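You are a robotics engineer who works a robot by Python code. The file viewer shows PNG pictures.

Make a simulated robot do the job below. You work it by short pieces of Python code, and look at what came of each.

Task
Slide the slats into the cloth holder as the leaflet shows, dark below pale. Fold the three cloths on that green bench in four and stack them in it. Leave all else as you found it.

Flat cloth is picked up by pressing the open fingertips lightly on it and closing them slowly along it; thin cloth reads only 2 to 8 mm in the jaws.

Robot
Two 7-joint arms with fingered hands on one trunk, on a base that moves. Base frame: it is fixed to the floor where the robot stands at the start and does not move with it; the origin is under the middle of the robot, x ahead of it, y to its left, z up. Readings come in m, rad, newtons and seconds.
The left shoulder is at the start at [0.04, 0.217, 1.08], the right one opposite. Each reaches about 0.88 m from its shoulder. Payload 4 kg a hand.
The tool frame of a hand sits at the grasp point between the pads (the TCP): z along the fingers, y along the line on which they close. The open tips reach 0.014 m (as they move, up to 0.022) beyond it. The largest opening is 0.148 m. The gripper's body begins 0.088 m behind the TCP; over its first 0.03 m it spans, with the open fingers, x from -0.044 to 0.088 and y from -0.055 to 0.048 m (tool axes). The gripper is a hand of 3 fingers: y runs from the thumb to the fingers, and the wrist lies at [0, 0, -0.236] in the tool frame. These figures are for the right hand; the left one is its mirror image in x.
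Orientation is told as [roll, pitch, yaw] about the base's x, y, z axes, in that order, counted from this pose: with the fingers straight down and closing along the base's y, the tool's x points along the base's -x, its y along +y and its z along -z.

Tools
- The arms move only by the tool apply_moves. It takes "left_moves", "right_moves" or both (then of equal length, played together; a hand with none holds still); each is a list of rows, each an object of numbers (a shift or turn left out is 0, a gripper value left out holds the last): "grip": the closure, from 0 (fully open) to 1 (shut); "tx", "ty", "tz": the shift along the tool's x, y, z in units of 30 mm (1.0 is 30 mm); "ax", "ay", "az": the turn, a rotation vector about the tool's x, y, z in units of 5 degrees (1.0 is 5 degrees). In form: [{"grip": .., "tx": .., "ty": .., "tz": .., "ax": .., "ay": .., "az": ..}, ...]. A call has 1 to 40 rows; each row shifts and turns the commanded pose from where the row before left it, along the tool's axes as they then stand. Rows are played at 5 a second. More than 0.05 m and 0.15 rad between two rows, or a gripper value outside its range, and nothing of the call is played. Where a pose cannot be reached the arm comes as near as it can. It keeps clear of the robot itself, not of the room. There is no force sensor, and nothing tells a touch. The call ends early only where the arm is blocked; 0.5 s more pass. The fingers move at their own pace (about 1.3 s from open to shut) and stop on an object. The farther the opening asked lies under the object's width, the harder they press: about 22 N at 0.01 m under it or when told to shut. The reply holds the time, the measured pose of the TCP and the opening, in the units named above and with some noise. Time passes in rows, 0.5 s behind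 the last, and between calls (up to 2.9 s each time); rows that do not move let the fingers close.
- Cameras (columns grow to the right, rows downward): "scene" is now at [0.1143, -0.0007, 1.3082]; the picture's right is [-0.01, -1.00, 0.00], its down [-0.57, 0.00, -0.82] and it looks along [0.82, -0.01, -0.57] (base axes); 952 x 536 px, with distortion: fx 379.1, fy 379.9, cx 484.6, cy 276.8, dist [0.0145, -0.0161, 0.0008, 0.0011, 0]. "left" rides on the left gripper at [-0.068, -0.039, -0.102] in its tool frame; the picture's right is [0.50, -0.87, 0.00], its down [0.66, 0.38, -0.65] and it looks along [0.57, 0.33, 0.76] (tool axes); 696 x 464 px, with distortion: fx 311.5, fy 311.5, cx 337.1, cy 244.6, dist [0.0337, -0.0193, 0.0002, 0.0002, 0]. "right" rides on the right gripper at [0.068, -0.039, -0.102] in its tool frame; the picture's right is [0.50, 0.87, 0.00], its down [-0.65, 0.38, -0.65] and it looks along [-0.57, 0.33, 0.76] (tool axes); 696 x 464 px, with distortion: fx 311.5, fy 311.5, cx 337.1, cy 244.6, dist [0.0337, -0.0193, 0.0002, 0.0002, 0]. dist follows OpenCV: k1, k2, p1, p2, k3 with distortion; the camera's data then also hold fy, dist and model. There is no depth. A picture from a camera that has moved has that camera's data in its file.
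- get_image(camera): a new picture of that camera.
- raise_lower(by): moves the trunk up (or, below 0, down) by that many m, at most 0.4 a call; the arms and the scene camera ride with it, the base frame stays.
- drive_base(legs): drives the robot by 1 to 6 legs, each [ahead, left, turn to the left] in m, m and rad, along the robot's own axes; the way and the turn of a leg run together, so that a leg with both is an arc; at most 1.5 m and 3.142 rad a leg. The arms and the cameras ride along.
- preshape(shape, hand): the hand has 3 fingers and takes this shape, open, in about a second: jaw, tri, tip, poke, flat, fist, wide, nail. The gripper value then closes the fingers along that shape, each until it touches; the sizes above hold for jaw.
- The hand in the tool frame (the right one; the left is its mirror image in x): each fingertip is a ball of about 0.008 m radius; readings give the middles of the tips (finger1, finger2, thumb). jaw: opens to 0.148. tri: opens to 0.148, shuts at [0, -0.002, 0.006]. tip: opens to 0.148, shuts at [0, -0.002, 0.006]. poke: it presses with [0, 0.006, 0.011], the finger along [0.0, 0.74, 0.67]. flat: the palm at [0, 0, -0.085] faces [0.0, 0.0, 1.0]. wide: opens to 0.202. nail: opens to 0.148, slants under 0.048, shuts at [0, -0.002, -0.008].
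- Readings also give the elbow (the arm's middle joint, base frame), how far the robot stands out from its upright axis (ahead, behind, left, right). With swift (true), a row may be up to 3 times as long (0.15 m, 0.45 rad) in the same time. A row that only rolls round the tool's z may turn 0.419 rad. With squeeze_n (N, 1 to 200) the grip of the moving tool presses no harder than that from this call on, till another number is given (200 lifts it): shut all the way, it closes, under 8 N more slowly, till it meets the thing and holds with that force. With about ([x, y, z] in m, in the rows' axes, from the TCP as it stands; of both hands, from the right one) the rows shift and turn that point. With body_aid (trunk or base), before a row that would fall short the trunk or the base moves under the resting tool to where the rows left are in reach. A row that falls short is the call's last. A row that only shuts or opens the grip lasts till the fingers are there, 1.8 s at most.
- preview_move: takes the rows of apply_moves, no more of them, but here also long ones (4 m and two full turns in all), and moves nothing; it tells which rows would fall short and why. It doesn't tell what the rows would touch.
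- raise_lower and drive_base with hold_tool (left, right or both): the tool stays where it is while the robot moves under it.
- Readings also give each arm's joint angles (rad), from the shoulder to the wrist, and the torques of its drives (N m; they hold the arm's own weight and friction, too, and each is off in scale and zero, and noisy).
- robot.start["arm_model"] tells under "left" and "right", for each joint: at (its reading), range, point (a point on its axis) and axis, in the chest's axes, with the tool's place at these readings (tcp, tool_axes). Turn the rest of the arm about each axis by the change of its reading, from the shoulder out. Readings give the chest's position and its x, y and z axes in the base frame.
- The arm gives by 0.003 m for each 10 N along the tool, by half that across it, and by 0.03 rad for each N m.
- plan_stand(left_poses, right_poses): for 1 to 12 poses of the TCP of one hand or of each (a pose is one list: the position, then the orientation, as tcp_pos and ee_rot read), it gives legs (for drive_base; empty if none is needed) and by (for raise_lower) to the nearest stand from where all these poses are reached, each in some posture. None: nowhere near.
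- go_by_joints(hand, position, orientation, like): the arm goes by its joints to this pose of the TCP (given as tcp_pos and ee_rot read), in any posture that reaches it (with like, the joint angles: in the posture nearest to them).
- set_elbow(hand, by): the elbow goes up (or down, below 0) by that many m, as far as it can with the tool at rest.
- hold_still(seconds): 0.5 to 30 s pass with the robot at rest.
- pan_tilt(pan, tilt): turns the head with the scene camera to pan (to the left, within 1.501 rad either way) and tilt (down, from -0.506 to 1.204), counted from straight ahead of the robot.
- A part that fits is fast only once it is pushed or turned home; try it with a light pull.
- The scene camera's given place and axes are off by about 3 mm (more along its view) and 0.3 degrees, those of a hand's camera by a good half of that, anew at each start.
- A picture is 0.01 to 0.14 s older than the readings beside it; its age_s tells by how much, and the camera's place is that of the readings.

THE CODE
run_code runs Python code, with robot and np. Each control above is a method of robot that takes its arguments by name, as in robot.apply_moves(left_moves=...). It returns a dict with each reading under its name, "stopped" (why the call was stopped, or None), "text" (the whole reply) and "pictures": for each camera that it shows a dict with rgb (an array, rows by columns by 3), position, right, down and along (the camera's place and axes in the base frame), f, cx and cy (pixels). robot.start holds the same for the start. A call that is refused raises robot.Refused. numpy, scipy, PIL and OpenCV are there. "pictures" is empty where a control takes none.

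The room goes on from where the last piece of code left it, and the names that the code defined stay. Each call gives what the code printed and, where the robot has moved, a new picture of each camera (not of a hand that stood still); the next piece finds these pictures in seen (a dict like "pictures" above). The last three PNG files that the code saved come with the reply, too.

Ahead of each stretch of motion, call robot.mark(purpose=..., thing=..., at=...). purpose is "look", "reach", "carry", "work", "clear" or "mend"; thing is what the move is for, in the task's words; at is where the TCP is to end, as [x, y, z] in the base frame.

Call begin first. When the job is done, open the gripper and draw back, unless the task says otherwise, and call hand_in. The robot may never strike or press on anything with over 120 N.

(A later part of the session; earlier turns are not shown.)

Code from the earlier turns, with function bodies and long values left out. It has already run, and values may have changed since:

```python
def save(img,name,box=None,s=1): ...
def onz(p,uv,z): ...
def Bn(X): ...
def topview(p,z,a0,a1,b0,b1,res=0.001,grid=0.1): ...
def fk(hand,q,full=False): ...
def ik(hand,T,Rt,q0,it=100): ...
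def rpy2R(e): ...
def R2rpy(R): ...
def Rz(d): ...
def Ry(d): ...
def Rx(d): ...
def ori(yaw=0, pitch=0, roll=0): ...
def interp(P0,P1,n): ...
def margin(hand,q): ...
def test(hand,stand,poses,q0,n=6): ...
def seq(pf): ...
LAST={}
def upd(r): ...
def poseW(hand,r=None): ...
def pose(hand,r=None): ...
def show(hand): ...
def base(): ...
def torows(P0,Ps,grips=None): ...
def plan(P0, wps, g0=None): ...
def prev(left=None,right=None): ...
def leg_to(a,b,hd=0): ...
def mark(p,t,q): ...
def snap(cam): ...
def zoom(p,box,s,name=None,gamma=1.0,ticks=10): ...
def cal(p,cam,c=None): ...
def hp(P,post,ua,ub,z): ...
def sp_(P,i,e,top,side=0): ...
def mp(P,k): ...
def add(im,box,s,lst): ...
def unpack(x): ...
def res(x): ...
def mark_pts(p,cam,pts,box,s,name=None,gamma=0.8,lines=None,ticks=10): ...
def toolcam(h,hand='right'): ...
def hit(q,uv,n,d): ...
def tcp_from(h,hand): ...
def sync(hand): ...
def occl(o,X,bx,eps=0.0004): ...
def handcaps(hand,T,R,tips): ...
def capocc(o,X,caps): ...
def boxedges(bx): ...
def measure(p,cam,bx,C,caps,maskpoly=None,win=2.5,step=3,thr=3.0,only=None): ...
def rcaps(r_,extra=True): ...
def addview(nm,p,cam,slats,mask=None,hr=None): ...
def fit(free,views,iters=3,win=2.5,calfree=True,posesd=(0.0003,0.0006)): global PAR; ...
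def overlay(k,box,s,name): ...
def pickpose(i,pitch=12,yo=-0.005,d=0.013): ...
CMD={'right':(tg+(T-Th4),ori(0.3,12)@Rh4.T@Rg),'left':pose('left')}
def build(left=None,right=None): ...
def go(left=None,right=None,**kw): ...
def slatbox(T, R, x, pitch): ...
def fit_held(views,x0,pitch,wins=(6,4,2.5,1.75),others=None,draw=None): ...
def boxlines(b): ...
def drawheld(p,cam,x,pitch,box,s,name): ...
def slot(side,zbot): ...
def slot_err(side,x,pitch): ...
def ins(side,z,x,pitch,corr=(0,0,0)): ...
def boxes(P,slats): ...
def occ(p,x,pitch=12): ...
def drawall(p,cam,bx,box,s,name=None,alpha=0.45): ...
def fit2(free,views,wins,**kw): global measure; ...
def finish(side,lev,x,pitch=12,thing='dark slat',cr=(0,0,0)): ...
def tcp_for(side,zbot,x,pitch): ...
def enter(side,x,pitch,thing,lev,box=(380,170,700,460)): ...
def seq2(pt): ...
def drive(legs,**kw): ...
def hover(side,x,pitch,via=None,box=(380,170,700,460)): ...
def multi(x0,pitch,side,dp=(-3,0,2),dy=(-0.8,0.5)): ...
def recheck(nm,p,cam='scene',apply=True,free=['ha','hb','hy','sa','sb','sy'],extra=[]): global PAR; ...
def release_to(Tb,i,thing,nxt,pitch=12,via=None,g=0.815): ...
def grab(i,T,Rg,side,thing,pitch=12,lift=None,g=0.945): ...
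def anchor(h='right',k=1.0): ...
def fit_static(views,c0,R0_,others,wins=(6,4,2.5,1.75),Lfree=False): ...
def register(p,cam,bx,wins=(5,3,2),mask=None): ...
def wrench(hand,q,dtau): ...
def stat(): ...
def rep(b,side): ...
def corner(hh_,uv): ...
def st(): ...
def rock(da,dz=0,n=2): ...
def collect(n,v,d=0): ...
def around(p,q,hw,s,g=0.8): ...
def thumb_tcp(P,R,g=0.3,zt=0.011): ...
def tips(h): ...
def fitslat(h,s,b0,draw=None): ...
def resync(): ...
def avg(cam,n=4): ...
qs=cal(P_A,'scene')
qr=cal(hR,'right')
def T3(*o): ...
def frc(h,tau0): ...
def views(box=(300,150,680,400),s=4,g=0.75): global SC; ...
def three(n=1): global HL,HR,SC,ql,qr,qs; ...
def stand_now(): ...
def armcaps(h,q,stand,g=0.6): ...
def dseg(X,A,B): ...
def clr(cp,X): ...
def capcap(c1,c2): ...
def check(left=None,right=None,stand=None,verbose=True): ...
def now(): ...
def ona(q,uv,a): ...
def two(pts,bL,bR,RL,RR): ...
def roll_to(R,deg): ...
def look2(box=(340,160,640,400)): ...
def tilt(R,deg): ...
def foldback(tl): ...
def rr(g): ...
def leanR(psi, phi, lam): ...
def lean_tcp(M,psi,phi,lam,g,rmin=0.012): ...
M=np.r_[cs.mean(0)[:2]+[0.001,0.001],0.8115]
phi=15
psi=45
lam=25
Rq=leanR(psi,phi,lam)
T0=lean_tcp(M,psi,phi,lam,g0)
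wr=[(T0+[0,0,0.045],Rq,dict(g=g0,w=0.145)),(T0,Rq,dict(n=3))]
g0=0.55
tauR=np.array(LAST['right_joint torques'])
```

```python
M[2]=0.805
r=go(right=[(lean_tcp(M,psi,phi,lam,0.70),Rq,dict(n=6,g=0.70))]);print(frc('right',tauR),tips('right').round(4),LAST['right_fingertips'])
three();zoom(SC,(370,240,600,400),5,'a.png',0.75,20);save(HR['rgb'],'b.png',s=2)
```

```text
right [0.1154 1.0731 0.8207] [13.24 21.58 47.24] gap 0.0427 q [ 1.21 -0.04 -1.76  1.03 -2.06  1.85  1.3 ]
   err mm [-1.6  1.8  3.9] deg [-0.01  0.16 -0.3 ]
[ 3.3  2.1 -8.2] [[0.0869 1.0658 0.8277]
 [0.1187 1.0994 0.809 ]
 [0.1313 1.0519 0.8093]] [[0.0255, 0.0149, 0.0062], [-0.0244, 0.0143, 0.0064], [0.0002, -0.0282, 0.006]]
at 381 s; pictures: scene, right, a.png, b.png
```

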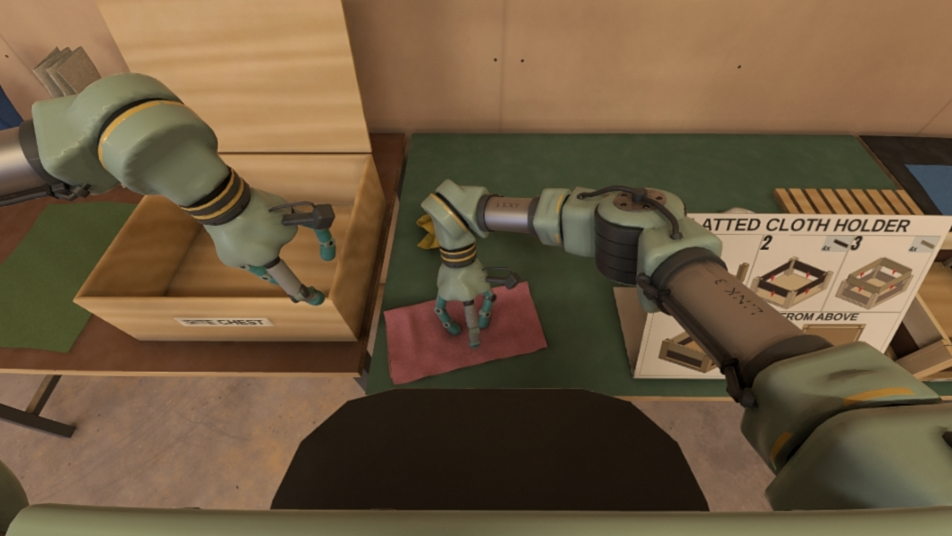

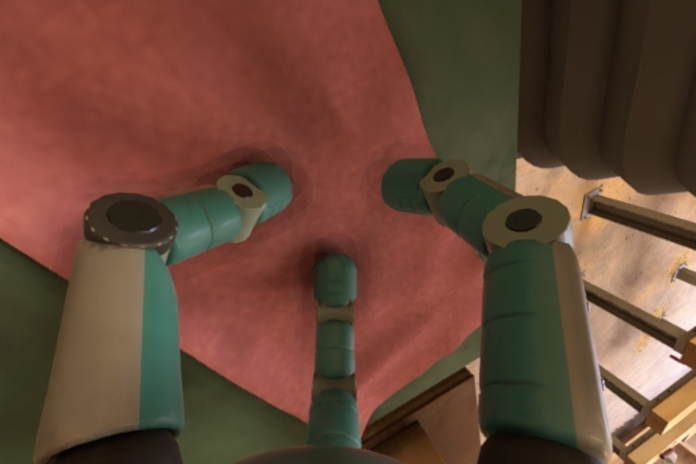

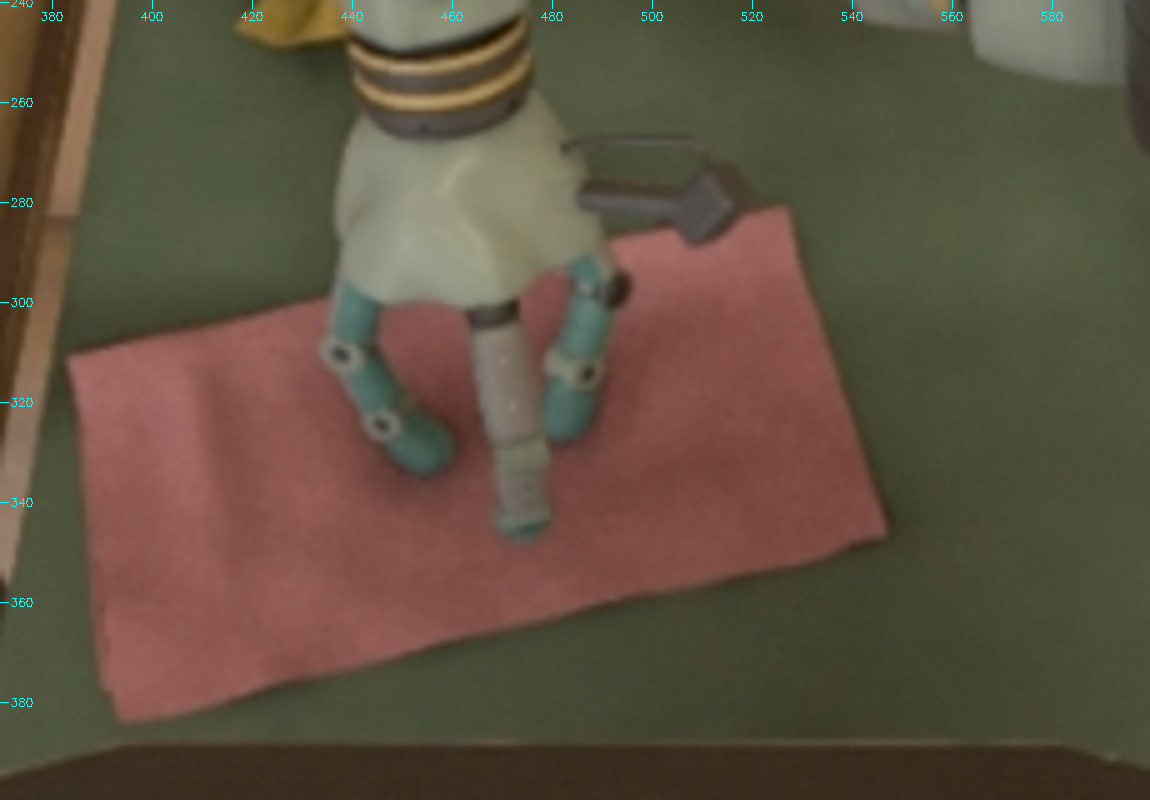

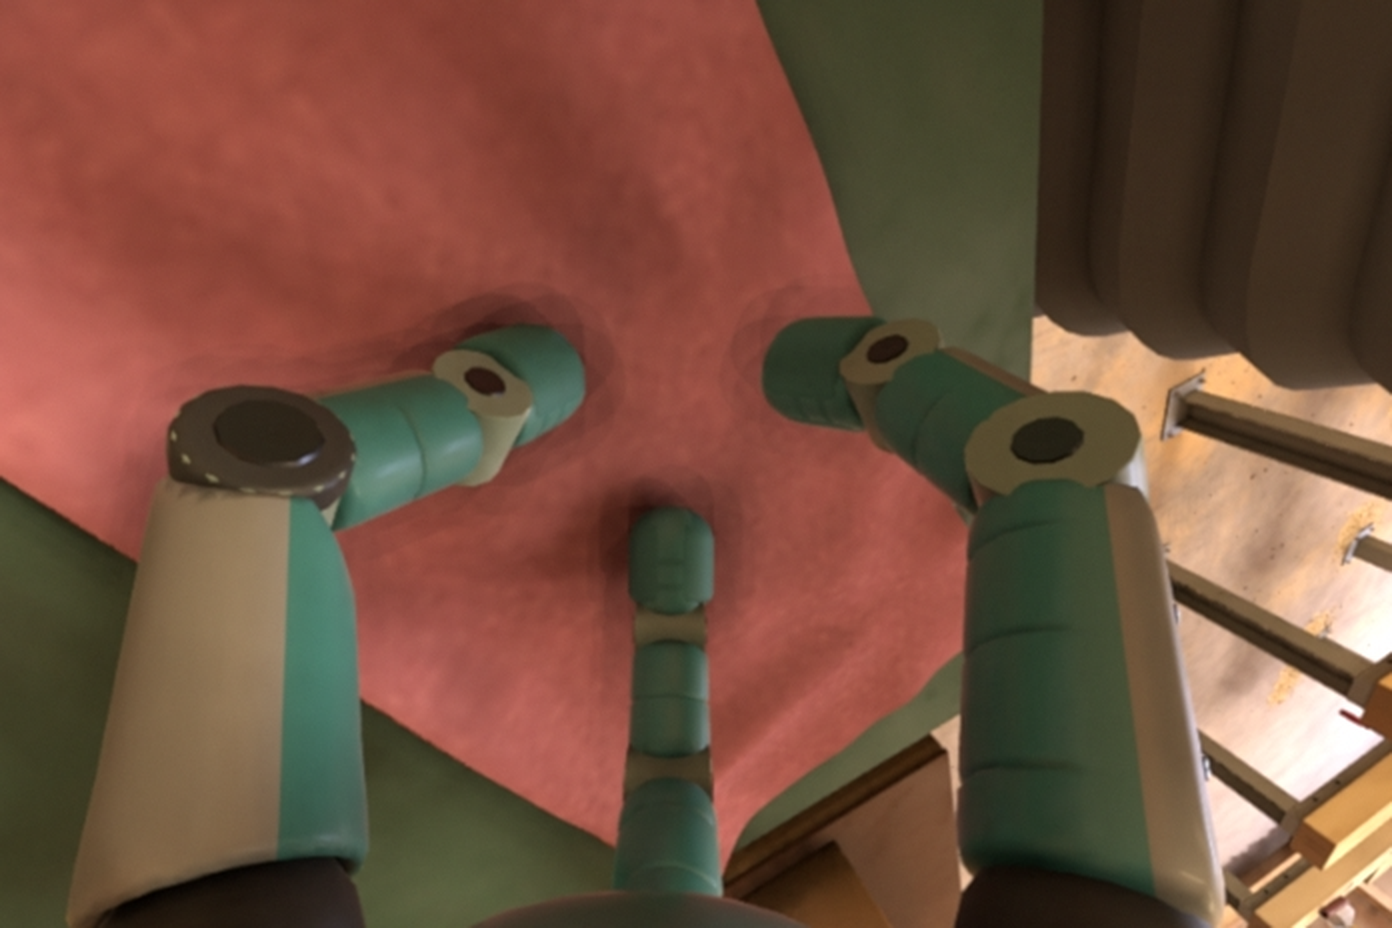

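```python
cs=np.array([Bn(onz(qs,u,0.806)) for u in[(383,311),(527,281),(547,346.5),(393,383.5)]]);print(cs.round(4),cs.mean(0))
Mn=np.r_[cs.mean(0)[:2]+[0.0,0.001],0.805];g0=0.06
up=np.array([0,0,0.012])
wr=[(CMD['right'][0]+up,Rq,dict(n=1)),(lean_tcp(Mn,psi,phi,lam,g0)+up*1.2,Rq,dict(n=6,g=g0)),(lean_tcp(Mn,psi,phi,lam,g0),Rq,dict(n=3))]
M=Mn
r=go(right=wr);print(frc('right',tauR),tips('right').round(4),LAST['right_fingertips'])
r=go(right=[(lean_tcp(M,psi,phi,lam,0.3),Rq,dict(n=8,g=0.3))]);print(frc('right',tauR),tips('right').round(4),LAST['right_fingertips'])
three();zoom(SC,(370,240,600,400),5,'a.png',0.75,20);save(HR['rgb'],'b.png',s=2)
```

```text
[[0.1586 1.2472 0.806 ]
 [0.2322 0.9588 0.806 ]
 [0.0869 0.9293 0.806 ]
 [0.0144 1.2064 0.806 ]] [0.123  1.0854 0.806 ]
right [0.0918 1.0779 0.8302] [13.08 21.39 47.16] gap 0.1369 q [ 1.21 -0.01 -1.75  1.18 -2.07  1.84  1.42]
   err mm [ 0.3 -0.   3.3] deg [ 0.03 -0.08 -0.32]
[-1.2  4.2 -9.8] [[0.0214 1.0586 0.8572]
 [0.1066 1.1509 0.8094]
 [0.1402 1.0212 0.8084]] [[0.0676, 0.038, 0.0062], [-0.0668, 0.0386, 0.005], [0.0001, -0.0775, 0.006]]
right [0.1002 1.0809 0.8282] [13.17 21.45 47.21] gap 0.104 q [ 1.21 -0.03 -1.75  1.12 -2.06  1.84  1.38]
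   err mm [1.  0.9 5.1] deg [ 0.05  0.02 -0.31]
[ 1.6  0.7 -8.6] [[0.0455 1.0674 0.8484]
 [0.1098 1.1389 0.8098]
 [0.1384 1.0356 0.8099]] [[0.0512, 0.0305, 0.0055], [-0.0524, 0.0317, 0.0066], [0.0001, -0.0617, 0.0058]]
at 385 s; pictures: scene, right, a.png, b.png
```

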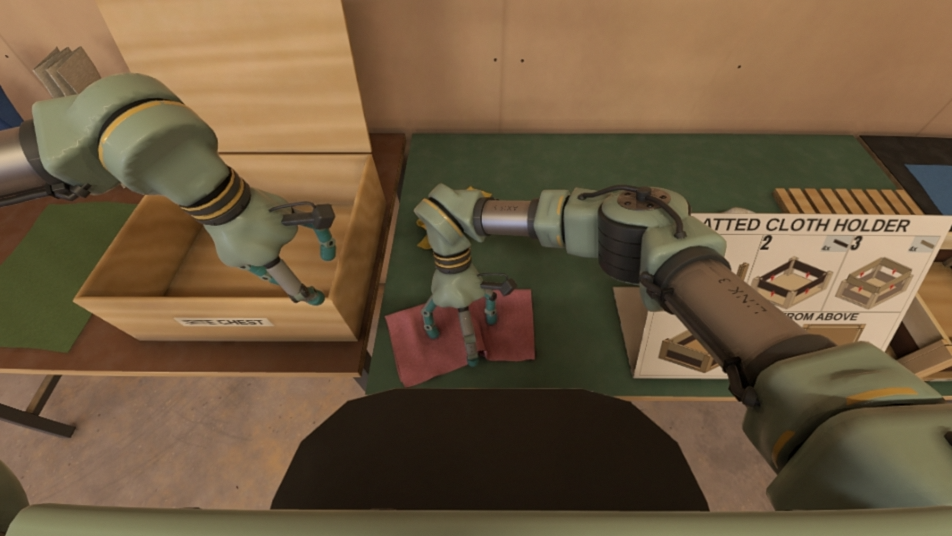

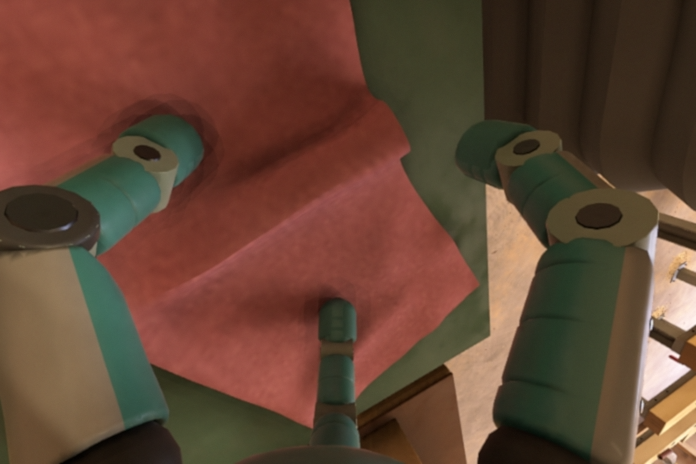

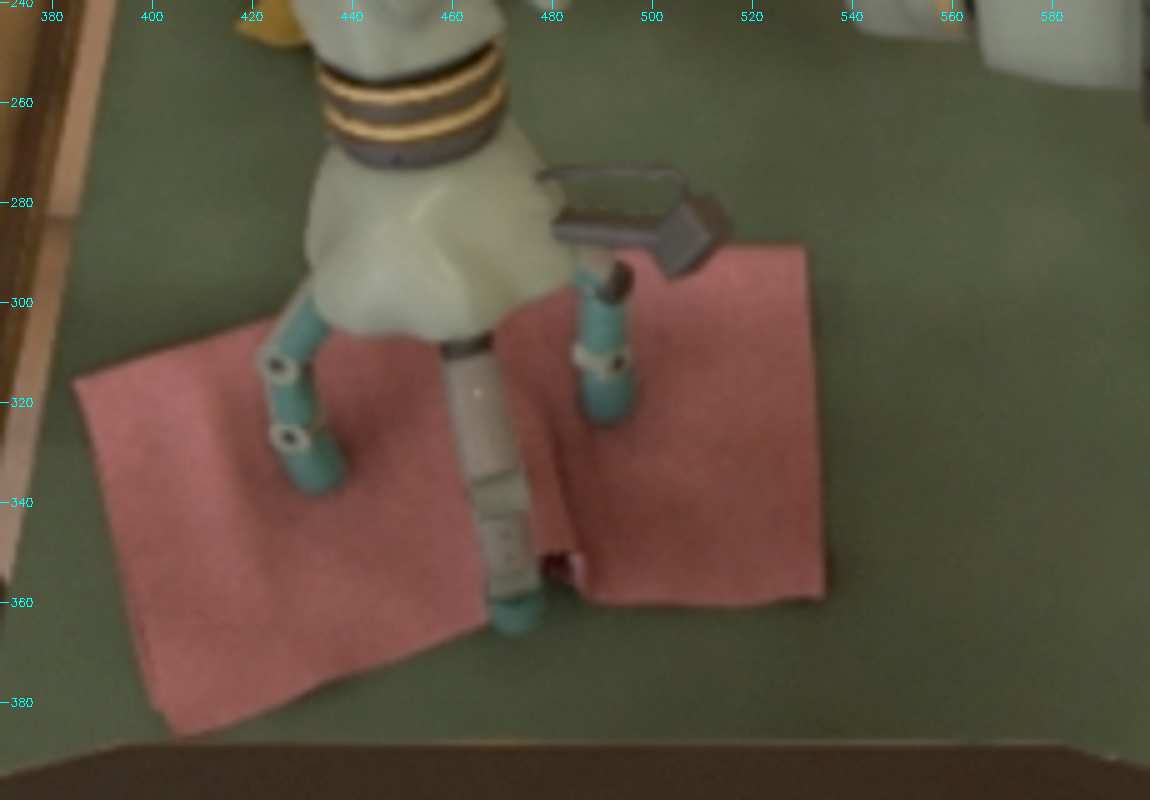

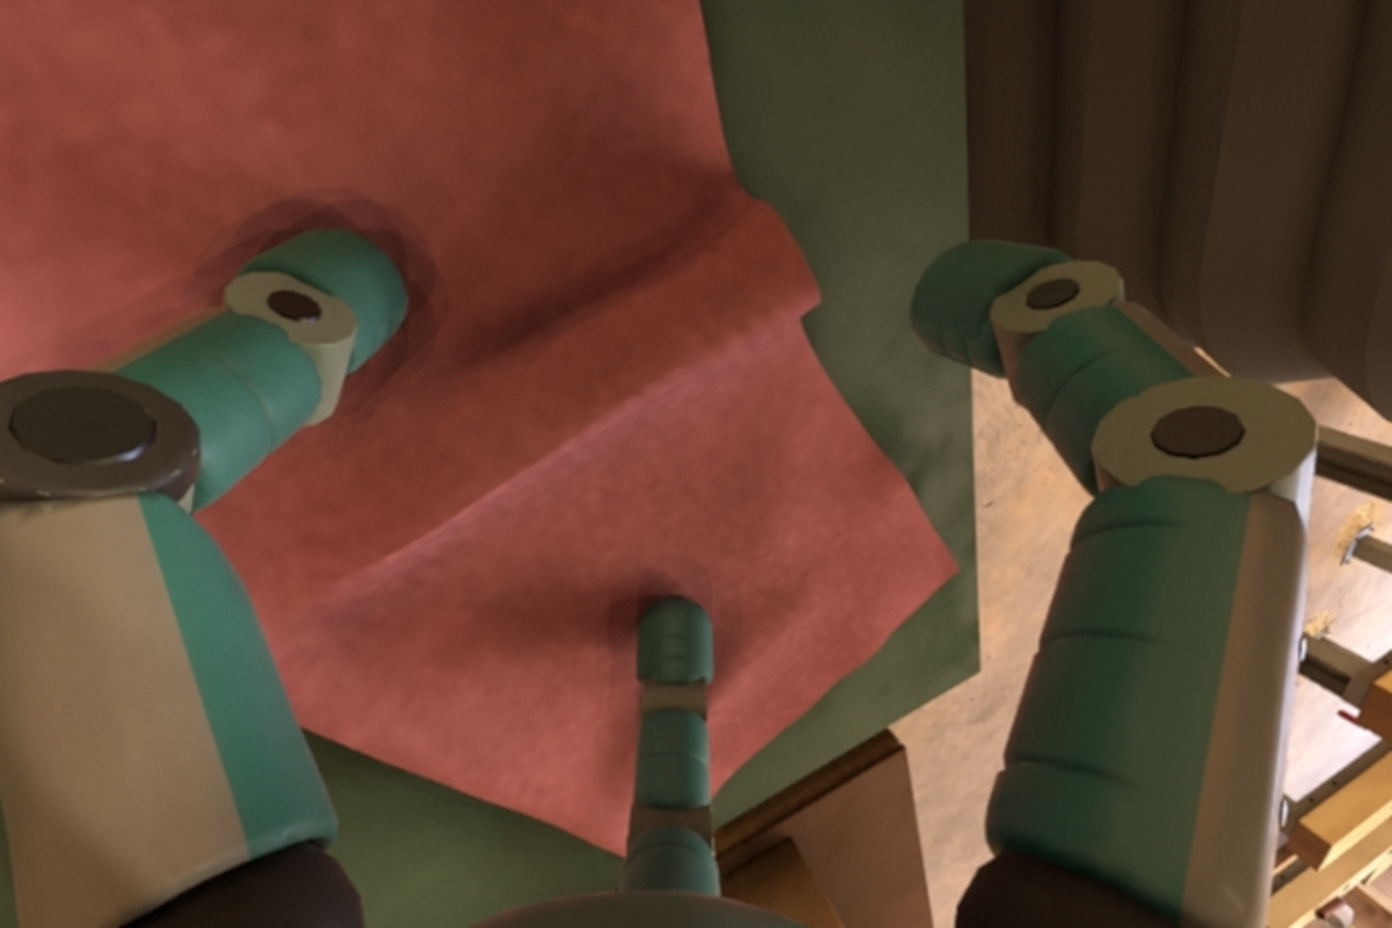

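```python
Rv=ori(12,0);gv=0.48
Tv=np.array([0.121,1.083,0.865])
wr=[(CMD['right'][0]+[0,0,0.03],Rq,dict(n=2)),(Tv,Rv,dict(g=gv,w=0.14))]
o=check(None,wr);mark('reach','pink cloth',(0.121,1.083,0.812))
r=go(right=wr);now()
three();zoom(SC,(370,240,600,400),5,'a.png',0.75,20);save(HR['rgb'],'b.png',s=2)
save(np.hstack([(255*(topview(q_,0.805,-0.0,0.26,0.92,1.27,0.0004,0.05)/255.)**0.75).astype(np.uint8) for q_ in(qs,qr)]),'c.png')
```

```text
8 rows; min {'L-tote': (0.069, 0), 'L-leaf': (0.439, 0), 'R-leaf': (0.055, 7), 'R-tote': (0.126, 1), 'L-R': (0.072, 7), 'ikL': (0.0, 0), 'ikR': (-0.0, 0), 'jmL': (0.235, 0), 'jmR': (0.371, 0)} q [ 1.72  1.09 -1.74  2.28 -2.03  1.58 -1.92] [ 1.22  0.13 -1.66  1.62 -2.47  1.76  2.35]
right [0.1217 1.0836 0.8659] [ 0.14 -0.22 11.78] gap 0.0762 q [ 1.21  0.13 -1.64  1.65 -2.51  1.79  2.36]
   err mm [0.7 0.6 0.9] deg [ 0.18 -0.19 -0.22]
clear L-tote 0.068 R-leaf 0.053 L-R 0.069 elbows [-0.07  1.57  1.29] [0.08 0.8  1.14]
at 388 s; pictures: scene, right, a.png, b.png, c.png
```

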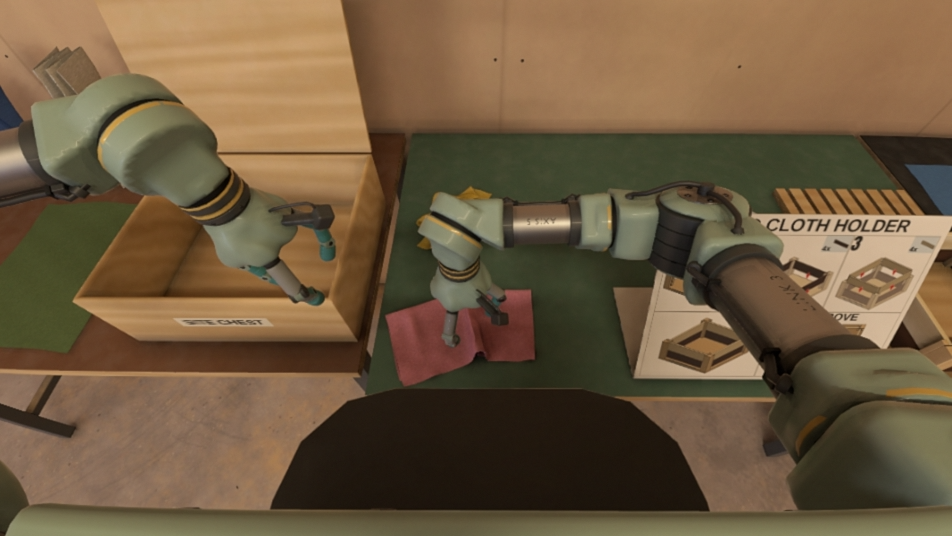

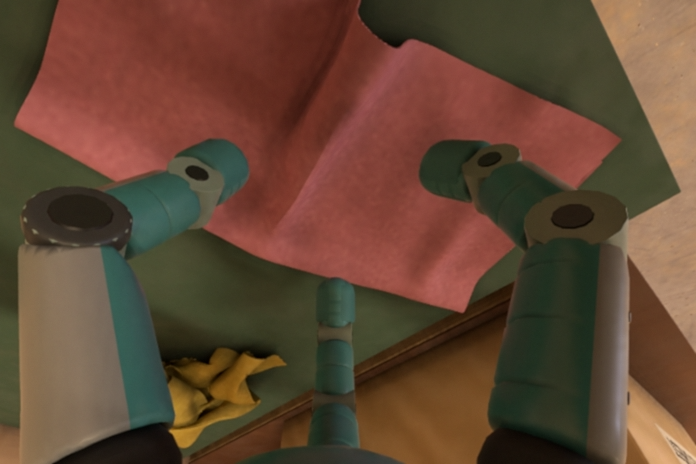

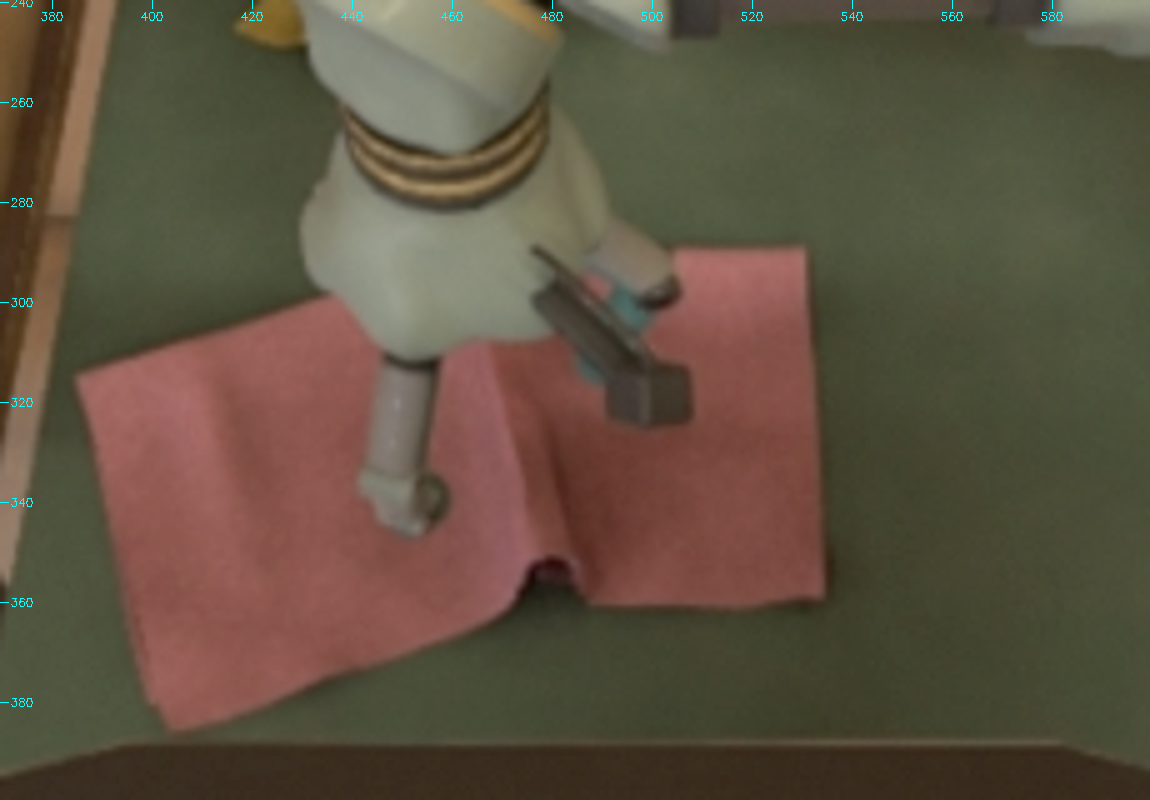

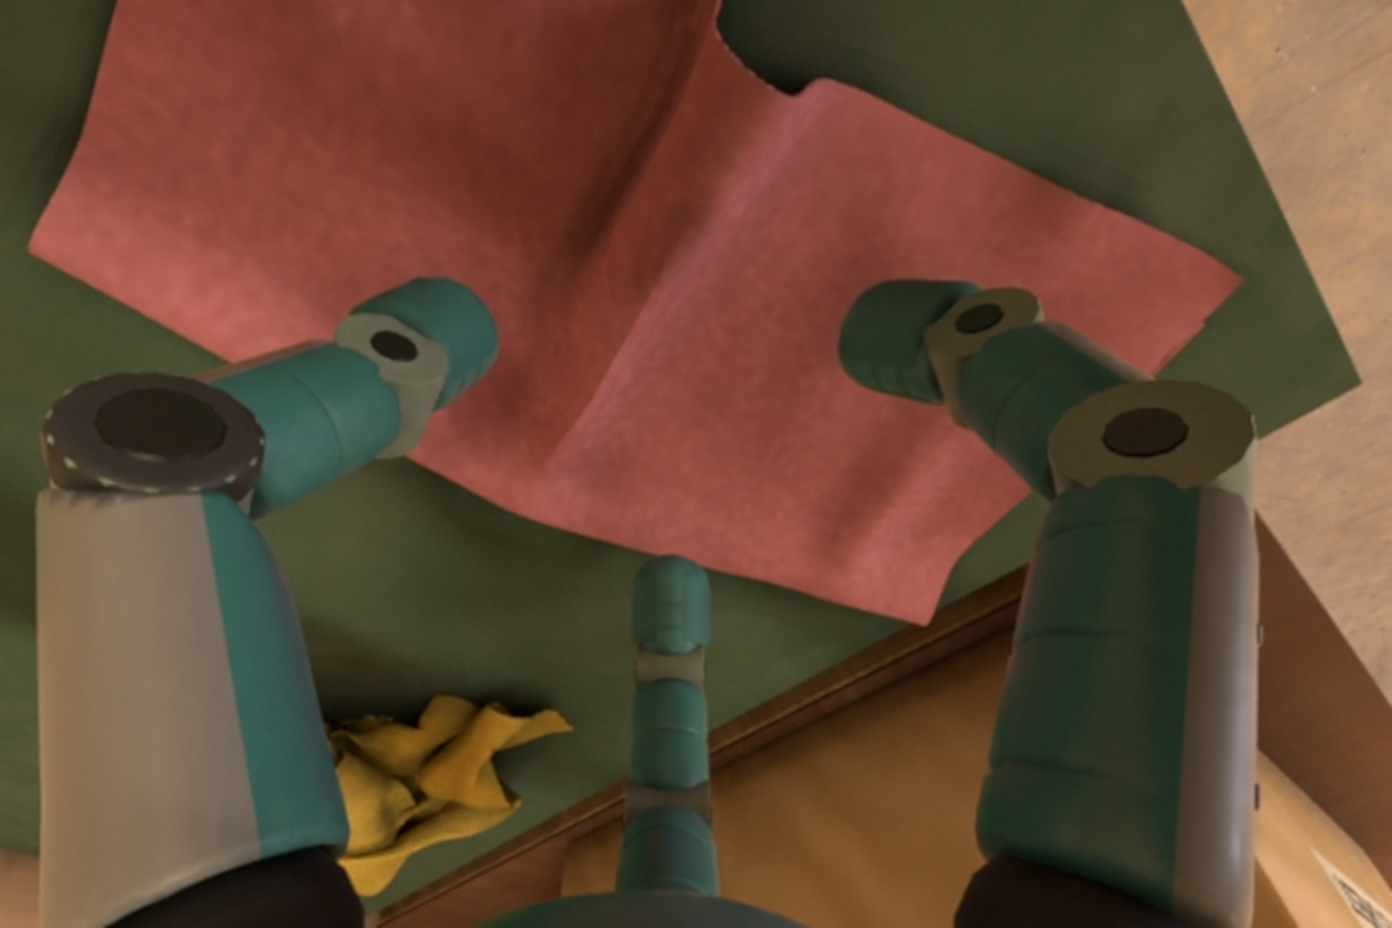

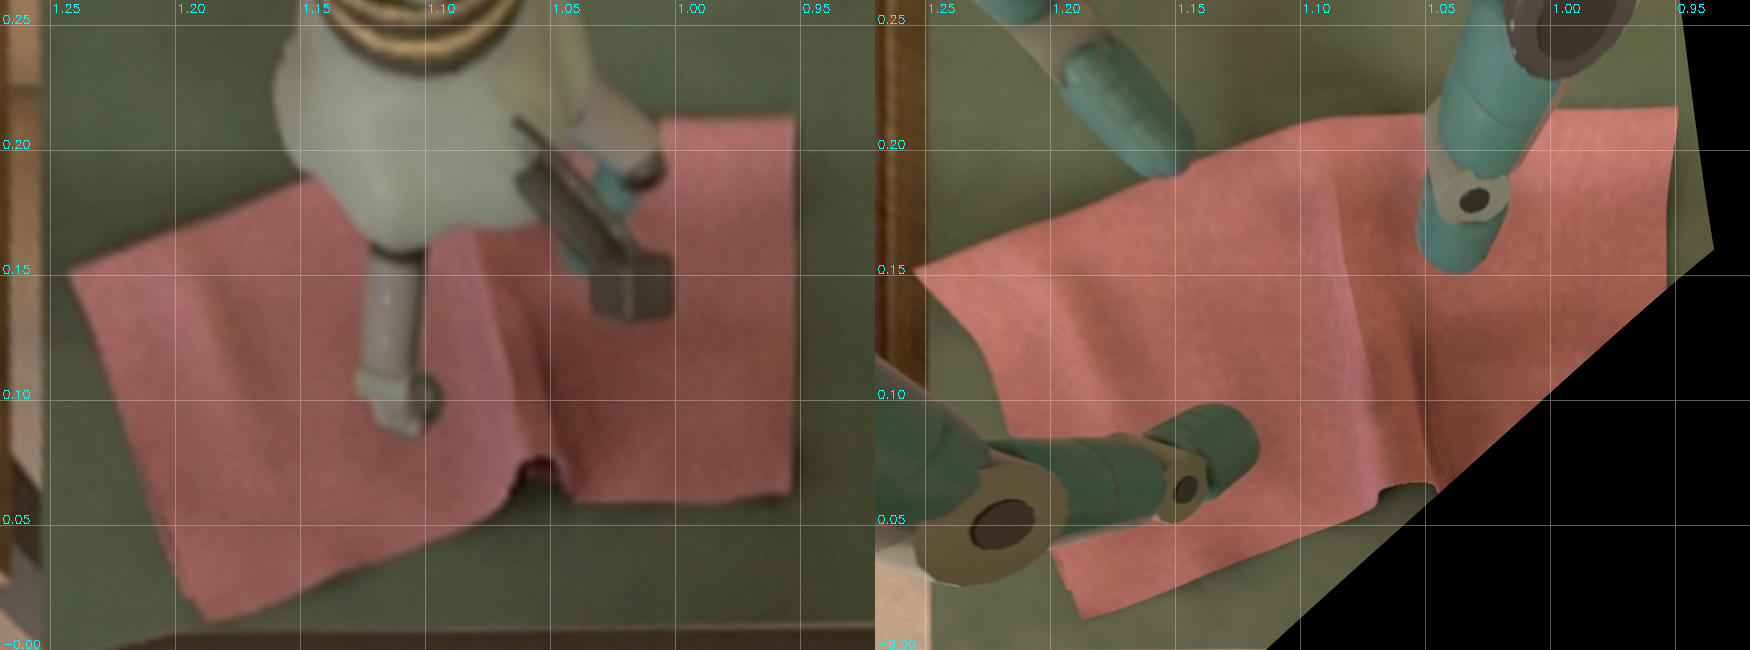

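```python
def jaw_pose(F,psi,g,dz):  # F: midpoint of the two finger tips; thumb tip dz higher than them
    r_=rr(g);lam_=np.degrees(np.arcsin(dz/(1.5*r_)));R=leanR(psi,psi+90,lam_)
    return np.array(F)-R@np.array([0,0.5*r_,0.006]),R
def g_of(r_): return 1-(r_-0.008)/0.074
F=np.array([0.123,1.114,0.8065]);ps_=10
gA=g_of(0.047);gB=g_of(0.033)
A=jaw_pose(F,ps_,gA,0.016);B=jaw_pose(F,ps_,gB,0.0)
wr=[(A[0]+[0,0,0.015],A[1],dict(n=2,g=gA)),(A[0],A[1],dict(n=2)),(B[0],B[1],dict(n=6,g=gB))]
o=check(None,wr);mark('work','pink cloth',B[0])
r=go(right=wr);now();print(tips('right').round(4))
def look3():
    three();zoom(SC,(370,240,600,400),5,'a.png',0.75,20);save(HR['rgb'],'b.png',s=2)
    save(np.hstack([(255*(topview(q_,0.805,-0.0,0.26,0.92,1.27,0.0004,0.05)/255.)**0.75).astype(np.uint8) for q_ in(qs,qr)]),'c.png')
look3()
```

```text
10 rows; min {'L-tote': (0.068, 0), 'L-leaf': (0.438, 0), 'R-leaf': (0.055, 9), 'R-tote': (0.1, 3), 'L-R': (0.042, 1), 'ikL': (0.0, 0), 'ikR': (-0.0, 3), 'jmL': (0.234, 0), 'jmR': (0.314, 3)} q [ 1.72  1.1  -1.74  2.28 -2.03  1.58 -1.92] [ 1.11  0.07 -1.66  1.46 -2.53  1.7   2.34]
right [0.1258 1.098  0.8153] [-0.12 -0.13  9.76] gap 0.0346 q [ 1.13  0.07 -1.68  1.49 -2.52  1.68  2.38]
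   err mm [-0.1  0.2  2.8] deg [-0.09 -0.15 -0.24]
clear L-tote 0.069 R-leaf 0.055 L-R 0.085 elbows [-0.07  1.57  1.29] [0.07 0.83 1.11]
[[0.1065 1.1052 0.8111]
 [0.1411 1.1103 0.8109]
 [0.1292 1.0761 0.811 ]]
at 390 s; pictures: scene, right, a.png, b.png, c.png
```

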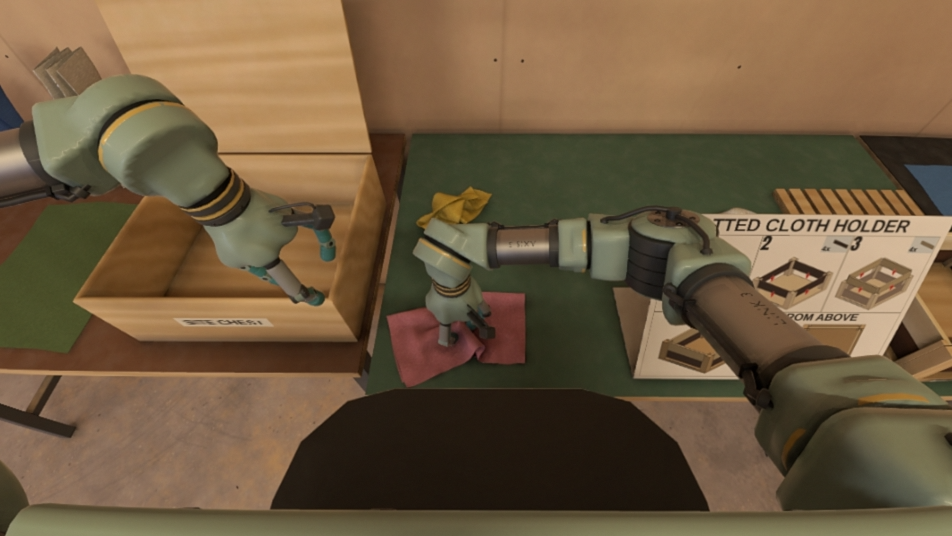

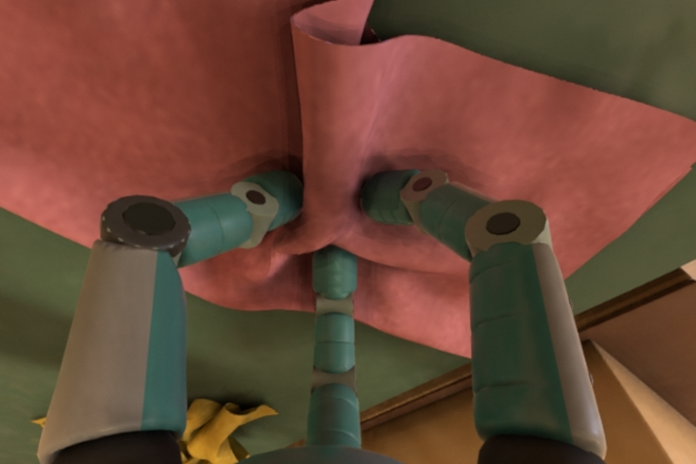

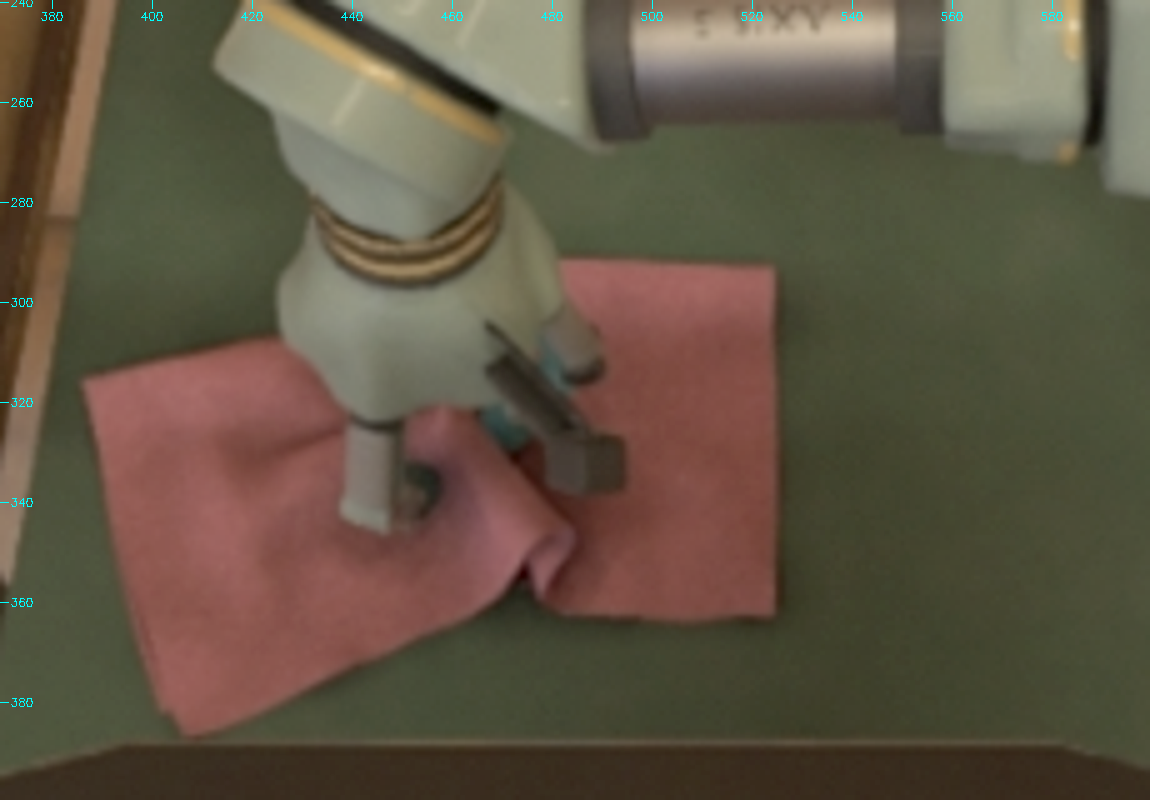

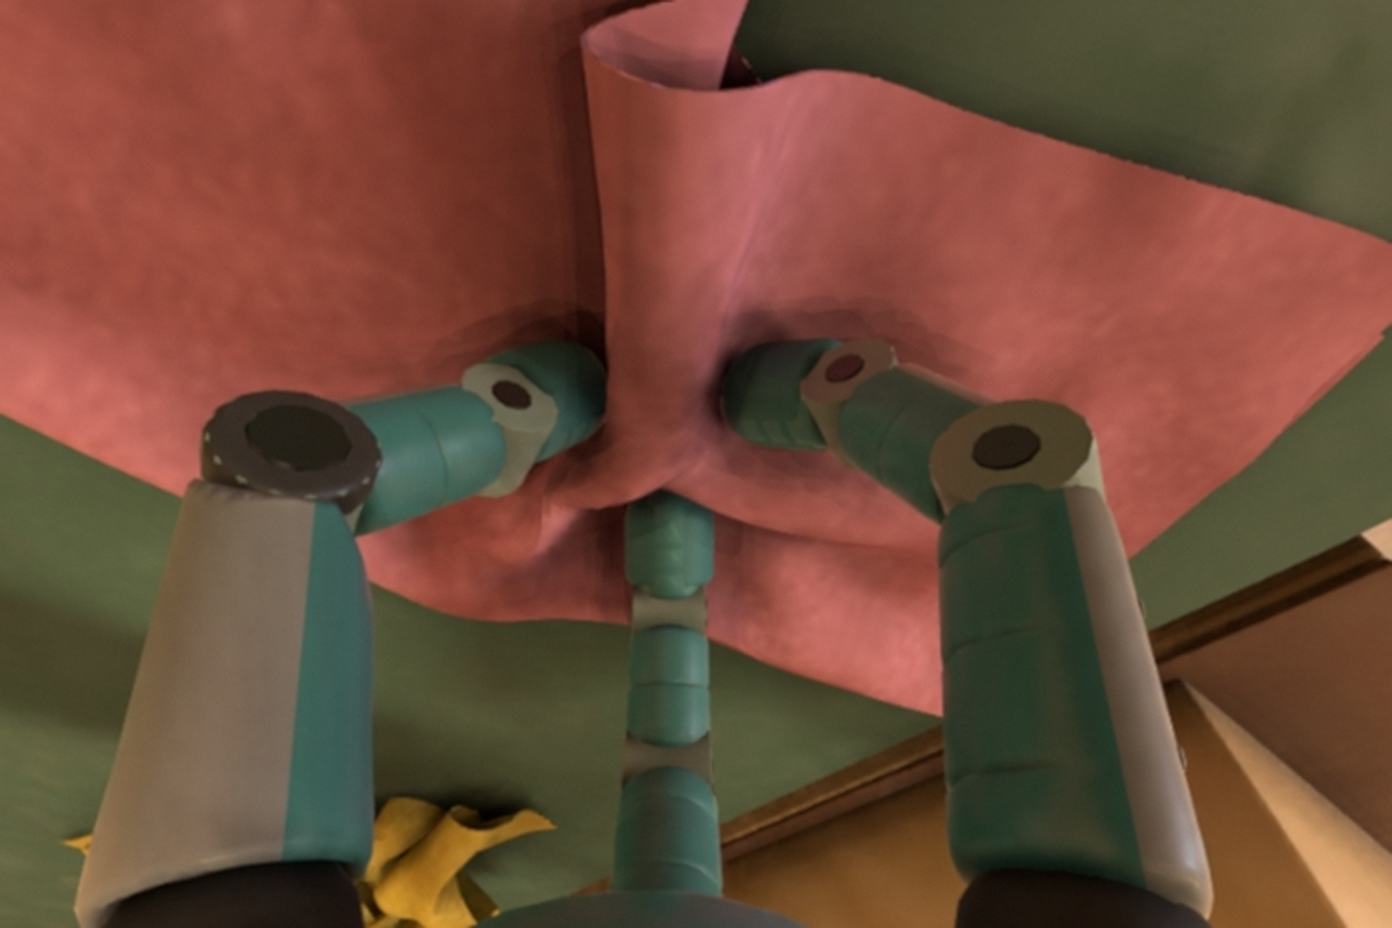

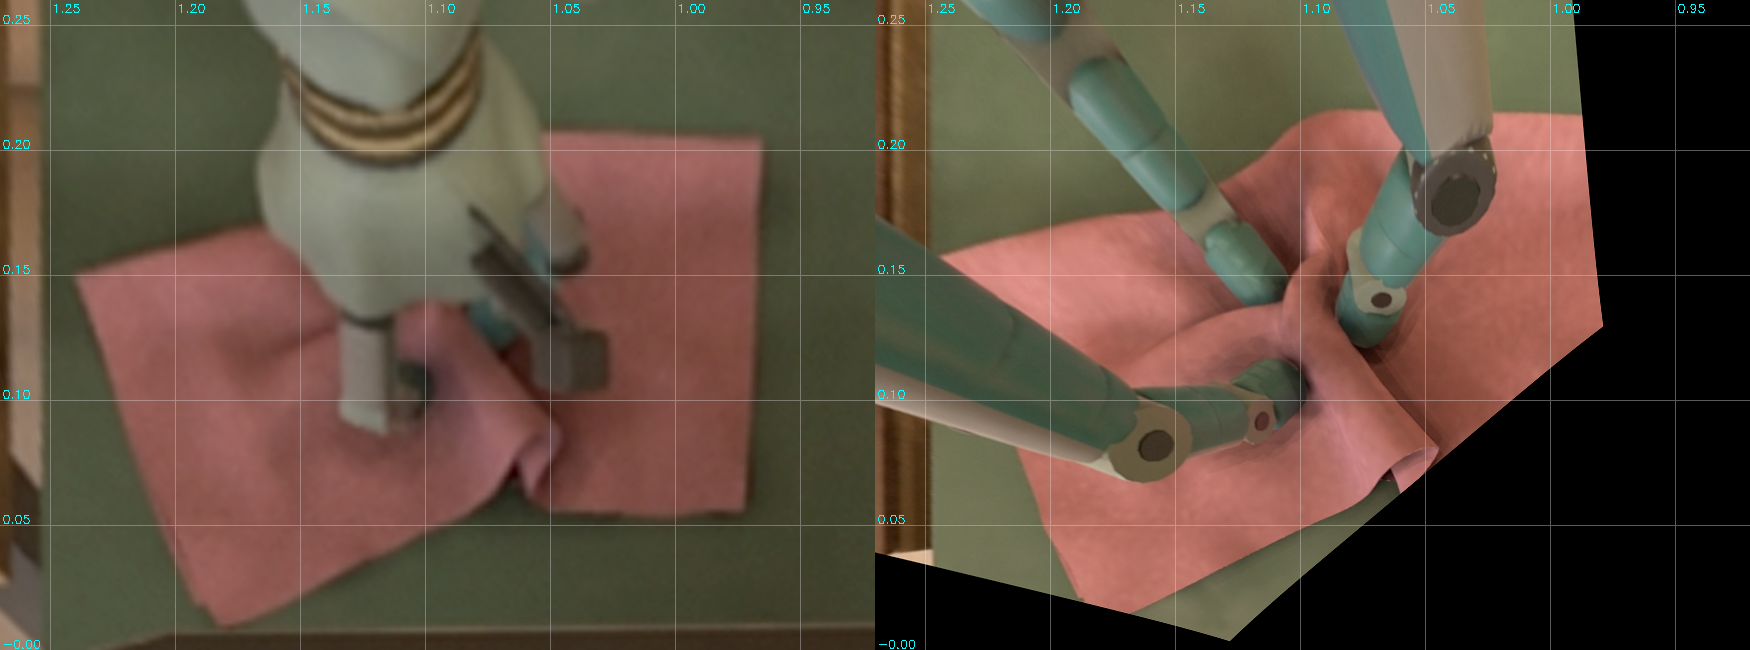

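```python
Tn=pose('right')[0];Tp=np.array([0.1265,1.0955,0.8185])
r=go(right=[(Tp,ori(10,0),dict(n=1)),(None,None,dict(n=4,g=1.0)),(None,None,dict(n=1)),(Tp+[0,0,0.02],None,dict(n=2)),(Tp+[0,-0.005,0.075],None,dict(n=3))]);print(LAST['right_fingertips'])
three();zoom(SC,(370,240,600,400),5,'a.png',0.75,20);save(HR['rgb'],'b.png',s=2);save(HL['rgb'],'c.png',s=1.5)
```

```text
right [0.1261 1.0911 0.8961] [-0.01 -0.11  9.77] gap 0.0175 q [ 1.28  0.11 -1.63  1.65 -2.45  1.82  2.4 ]
   err mm [-0.4  0.6  2.6] deg [ 0.01 -0.11 -0.23]
[[0.008, 0.0042, 0.0016], [-0.0076, 0.0036, 0.0012], [0.0004, -0.0104, 0.002]]
at 394 s; pictures: scene, right, a.png, b.png, c.png
```

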